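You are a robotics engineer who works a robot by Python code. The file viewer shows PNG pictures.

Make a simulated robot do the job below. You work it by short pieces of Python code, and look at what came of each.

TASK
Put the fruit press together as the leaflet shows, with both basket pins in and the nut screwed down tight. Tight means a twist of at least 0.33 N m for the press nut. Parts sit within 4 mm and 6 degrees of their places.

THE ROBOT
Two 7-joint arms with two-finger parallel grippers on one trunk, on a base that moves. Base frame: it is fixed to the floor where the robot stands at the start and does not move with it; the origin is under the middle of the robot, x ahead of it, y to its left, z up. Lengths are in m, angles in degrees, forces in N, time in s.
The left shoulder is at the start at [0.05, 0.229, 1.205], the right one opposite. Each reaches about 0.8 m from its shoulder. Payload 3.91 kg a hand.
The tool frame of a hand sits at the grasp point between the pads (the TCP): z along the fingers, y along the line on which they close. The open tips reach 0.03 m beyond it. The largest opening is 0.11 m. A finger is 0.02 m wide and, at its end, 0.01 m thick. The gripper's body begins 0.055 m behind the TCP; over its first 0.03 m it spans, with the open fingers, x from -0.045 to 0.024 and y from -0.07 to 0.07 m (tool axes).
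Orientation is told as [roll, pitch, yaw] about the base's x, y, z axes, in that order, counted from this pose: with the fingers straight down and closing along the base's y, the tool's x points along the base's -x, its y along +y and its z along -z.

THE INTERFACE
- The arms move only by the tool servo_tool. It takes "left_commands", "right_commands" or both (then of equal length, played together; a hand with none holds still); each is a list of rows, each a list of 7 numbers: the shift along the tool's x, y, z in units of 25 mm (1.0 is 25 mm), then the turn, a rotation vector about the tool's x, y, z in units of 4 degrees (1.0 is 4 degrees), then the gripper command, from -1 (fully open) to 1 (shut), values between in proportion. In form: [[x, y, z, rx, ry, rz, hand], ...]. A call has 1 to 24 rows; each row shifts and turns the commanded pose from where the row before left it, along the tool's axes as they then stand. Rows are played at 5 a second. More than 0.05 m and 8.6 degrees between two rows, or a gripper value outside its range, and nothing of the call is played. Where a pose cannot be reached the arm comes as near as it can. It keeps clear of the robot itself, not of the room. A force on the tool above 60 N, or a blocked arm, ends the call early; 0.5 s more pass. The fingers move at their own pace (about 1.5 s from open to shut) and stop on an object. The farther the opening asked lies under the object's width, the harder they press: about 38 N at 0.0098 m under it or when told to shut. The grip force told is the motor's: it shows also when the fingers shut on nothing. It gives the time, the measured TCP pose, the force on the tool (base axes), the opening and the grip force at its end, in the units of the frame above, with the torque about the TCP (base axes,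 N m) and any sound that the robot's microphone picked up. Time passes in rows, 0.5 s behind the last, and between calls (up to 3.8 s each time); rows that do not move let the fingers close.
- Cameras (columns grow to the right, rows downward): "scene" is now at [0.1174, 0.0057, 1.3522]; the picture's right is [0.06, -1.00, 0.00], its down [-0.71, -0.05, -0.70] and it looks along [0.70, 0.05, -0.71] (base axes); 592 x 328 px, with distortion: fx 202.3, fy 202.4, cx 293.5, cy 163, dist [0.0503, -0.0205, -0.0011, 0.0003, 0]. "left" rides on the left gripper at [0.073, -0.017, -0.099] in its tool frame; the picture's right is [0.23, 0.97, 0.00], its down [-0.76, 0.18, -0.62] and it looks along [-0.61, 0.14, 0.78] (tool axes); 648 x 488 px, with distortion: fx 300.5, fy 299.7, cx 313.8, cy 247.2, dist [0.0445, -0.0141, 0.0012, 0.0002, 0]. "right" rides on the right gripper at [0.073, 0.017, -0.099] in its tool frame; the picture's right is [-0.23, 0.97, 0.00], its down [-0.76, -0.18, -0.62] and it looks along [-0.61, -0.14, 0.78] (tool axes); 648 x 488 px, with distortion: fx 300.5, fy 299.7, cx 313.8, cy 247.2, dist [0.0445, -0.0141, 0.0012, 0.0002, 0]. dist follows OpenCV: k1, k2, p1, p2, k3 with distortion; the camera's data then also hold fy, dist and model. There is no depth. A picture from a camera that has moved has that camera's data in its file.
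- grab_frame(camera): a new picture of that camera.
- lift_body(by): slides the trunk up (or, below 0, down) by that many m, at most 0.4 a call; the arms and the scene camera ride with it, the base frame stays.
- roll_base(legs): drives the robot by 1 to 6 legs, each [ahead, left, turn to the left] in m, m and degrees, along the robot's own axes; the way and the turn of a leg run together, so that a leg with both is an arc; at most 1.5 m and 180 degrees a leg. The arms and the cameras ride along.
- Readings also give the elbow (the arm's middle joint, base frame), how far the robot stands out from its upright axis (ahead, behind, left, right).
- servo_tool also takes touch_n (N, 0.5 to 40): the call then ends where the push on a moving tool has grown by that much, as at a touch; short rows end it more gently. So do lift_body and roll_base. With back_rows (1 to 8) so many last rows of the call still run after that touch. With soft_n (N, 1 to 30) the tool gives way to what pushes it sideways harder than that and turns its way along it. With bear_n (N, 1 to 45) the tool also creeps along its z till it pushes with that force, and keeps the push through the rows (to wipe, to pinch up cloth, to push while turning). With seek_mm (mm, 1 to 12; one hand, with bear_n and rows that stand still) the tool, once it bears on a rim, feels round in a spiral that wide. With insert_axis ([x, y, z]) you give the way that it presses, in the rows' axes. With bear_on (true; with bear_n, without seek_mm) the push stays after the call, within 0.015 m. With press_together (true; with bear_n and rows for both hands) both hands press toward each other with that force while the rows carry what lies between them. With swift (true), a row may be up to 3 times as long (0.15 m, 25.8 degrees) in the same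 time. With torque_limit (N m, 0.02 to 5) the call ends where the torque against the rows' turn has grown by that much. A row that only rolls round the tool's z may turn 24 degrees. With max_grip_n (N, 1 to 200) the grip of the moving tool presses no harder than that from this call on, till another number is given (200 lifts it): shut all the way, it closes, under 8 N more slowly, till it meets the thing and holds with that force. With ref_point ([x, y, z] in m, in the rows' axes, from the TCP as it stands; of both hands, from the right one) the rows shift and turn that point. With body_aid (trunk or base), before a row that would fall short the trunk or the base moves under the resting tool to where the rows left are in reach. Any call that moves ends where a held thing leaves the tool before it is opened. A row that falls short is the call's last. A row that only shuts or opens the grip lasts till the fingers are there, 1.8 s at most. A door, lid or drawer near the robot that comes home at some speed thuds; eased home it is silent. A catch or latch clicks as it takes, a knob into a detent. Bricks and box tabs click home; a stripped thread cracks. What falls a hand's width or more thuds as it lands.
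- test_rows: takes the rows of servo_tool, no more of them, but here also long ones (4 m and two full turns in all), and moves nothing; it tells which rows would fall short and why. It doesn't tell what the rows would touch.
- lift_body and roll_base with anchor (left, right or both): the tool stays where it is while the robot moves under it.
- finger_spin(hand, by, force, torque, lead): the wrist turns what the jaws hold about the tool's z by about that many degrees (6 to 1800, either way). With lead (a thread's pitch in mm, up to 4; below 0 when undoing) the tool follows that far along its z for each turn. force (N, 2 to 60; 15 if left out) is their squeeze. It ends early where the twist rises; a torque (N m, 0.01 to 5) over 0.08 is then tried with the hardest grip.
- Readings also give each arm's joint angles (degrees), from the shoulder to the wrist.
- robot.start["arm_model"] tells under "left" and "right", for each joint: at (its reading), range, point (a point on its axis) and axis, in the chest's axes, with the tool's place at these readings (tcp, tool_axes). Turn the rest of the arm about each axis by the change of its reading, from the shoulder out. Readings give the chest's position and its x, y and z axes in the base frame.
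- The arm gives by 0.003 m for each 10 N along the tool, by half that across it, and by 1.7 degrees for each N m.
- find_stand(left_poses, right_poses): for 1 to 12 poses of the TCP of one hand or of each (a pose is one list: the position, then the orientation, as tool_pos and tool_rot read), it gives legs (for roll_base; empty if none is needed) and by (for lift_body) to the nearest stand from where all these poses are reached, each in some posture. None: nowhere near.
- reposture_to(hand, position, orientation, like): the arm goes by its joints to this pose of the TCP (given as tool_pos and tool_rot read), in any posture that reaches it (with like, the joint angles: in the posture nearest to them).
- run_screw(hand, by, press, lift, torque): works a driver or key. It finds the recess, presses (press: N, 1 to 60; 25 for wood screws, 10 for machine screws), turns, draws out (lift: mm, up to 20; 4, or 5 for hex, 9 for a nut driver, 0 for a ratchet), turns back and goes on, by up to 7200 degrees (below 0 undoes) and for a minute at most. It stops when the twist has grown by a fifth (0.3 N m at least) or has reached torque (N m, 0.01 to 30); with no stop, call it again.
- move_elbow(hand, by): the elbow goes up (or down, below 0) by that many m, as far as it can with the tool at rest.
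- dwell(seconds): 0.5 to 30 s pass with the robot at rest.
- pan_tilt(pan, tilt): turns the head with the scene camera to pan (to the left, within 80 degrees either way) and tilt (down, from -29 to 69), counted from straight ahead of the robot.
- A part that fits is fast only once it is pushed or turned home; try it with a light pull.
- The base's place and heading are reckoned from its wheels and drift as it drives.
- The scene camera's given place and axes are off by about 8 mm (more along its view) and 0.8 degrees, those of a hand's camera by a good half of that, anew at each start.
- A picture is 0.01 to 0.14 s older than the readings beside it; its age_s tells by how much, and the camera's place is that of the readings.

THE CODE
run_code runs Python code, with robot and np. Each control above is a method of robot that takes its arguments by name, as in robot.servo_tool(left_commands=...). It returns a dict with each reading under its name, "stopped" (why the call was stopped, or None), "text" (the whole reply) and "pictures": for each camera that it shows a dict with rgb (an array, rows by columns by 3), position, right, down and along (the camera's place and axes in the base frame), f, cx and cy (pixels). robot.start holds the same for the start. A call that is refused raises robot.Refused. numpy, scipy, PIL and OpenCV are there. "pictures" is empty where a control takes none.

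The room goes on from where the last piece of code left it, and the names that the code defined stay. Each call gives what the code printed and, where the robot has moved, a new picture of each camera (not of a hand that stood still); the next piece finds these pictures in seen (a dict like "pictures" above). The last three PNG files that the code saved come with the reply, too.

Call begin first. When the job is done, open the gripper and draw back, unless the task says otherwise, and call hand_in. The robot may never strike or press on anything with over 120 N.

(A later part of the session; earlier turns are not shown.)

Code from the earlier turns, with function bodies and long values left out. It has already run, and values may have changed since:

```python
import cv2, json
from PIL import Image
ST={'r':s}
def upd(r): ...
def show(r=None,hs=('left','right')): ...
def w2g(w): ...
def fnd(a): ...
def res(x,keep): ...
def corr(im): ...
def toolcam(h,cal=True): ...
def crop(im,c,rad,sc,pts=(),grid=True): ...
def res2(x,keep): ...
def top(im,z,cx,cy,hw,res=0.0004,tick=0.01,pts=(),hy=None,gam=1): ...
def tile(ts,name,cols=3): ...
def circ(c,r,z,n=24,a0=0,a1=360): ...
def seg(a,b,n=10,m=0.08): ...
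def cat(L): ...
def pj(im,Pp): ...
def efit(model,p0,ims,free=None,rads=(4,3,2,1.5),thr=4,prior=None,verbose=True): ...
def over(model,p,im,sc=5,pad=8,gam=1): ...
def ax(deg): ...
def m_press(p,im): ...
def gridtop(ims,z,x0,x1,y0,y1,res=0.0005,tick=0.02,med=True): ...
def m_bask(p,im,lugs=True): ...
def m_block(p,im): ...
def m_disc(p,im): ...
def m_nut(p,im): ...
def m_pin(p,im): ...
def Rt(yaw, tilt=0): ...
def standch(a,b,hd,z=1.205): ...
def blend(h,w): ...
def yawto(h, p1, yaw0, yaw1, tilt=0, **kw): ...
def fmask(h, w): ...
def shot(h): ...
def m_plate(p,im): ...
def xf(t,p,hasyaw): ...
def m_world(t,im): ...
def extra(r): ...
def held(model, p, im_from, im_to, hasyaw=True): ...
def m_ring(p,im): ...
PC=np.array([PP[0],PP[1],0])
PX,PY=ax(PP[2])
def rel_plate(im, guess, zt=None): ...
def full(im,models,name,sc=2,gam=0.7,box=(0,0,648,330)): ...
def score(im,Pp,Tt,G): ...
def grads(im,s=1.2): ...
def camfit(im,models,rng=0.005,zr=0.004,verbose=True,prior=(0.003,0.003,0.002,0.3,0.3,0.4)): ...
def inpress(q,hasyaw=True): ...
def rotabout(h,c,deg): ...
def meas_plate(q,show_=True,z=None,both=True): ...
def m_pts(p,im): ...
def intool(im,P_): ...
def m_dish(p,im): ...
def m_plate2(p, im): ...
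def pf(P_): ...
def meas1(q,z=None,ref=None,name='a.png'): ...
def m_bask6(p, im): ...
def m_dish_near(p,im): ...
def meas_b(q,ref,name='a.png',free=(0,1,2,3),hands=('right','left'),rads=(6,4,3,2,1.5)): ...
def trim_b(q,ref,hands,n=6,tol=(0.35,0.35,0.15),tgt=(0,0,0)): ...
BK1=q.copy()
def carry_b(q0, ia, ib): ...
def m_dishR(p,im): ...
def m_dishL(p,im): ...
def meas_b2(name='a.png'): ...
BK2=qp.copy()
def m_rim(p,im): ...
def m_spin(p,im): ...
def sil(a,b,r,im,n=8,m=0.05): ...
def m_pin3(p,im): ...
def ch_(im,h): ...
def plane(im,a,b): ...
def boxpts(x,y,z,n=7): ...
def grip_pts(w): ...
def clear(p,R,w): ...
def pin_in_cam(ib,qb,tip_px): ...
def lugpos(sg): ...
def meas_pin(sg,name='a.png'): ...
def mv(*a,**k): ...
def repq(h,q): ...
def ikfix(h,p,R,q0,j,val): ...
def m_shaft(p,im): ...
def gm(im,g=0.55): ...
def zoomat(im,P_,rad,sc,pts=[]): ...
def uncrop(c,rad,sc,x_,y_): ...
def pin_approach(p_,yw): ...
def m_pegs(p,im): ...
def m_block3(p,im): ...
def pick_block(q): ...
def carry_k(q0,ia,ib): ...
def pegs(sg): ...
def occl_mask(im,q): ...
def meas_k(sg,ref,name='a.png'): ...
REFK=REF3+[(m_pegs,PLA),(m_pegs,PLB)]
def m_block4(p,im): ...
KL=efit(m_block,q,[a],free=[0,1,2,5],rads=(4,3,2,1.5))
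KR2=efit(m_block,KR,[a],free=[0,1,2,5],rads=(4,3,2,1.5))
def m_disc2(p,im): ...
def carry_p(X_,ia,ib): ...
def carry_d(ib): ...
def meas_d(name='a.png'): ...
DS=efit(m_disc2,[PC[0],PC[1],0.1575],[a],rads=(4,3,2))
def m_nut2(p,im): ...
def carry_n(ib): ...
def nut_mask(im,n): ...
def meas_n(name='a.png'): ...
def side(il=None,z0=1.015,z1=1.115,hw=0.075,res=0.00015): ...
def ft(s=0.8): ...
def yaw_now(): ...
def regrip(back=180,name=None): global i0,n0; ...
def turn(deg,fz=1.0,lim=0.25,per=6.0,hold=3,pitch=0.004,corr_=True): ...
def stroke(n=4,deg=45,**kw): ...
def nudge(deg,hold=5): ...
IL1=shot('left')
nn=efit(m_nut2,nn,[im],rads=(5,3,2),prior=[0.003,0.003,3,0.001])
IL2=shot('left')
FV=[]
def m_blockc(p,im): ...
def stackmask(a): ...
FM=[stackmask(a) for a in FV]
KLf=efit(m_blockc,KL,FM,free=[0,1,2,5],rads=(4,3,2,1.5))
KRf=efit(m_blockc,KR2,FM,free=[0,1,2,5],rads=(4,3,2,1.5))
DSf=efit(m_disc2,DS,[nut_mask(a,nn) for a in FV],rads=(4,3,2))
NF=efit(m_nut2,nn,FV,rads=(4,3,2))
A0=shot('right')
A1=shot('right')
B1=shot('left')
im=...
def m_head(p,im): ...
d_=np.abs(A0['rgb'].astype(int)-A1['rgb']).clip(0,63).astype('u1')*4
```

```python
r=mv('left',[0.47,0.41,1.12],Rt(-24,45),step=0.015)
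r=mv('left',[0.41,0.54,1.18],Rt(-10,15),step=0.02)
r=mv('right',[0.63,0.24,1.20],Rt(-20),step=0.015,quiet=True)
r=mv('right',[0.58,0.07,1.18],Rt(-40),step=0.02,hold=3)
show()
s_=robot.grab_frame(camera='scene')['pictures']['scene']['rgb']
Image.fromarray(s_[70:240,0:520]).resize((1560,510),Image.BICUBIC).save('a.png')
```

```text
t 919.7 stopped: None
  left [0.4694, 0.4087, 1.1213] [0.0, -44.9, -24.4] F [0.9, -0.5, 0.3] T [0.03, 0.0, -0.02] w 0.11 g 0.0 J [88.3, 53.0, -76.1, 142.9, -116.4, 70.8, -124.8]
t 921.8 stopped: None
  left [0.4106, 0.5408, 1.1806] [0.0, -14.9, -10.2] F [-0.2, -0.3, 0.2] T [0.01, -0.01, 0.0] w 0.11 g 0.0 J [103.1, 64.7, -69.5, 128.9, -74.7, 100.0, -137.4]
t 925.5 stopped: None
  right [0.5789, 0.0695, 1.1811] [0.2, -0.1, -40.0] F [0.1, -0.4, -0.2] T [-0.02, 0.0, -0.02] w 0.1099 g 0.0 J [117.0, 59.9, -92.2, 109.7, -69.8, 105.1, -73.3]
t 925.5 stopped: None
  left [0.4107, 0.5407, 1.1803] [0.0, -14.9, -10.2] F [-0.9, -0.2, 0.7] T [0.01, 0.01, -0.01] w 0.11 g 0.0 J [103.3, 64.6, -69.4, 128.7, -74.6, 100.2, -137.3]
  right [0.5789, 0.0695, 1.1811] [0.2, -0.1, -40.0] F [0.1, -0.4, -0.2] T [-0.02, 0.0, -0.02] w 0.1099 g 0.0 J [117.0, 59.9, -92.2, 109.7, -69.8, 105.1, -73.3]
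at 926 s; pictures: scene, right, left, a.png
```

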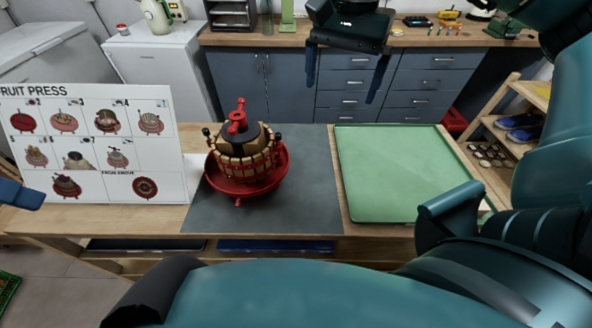

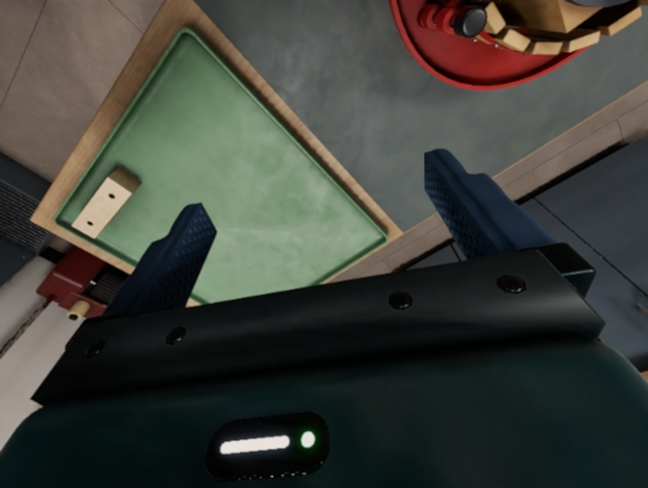

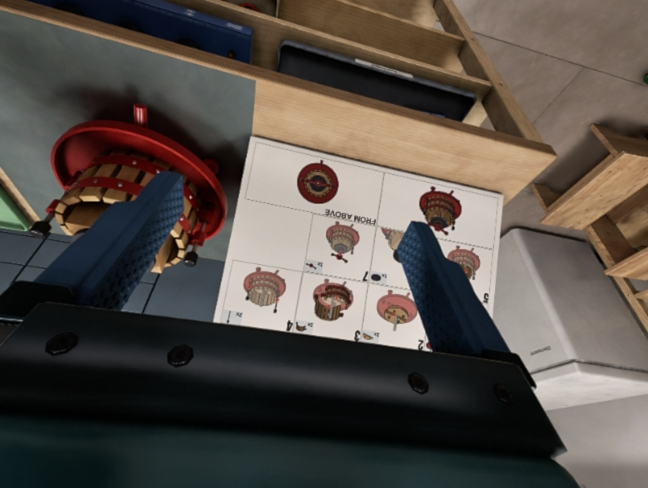

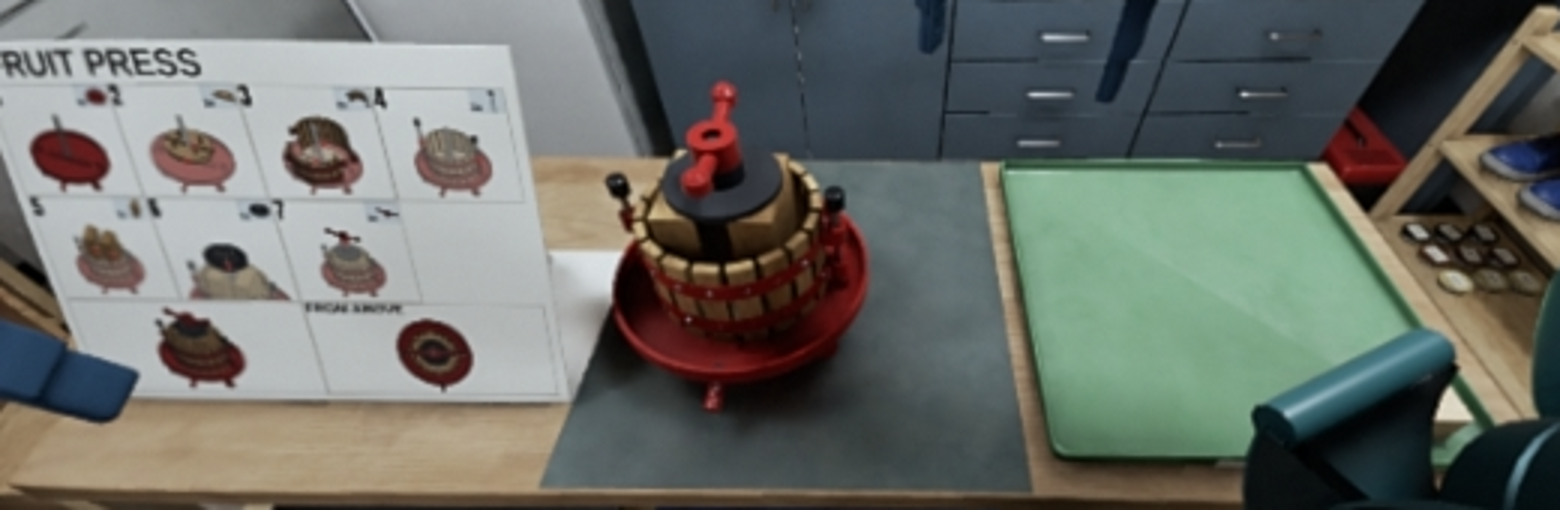

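Request:
hand_in()

```text
Handed in.
```

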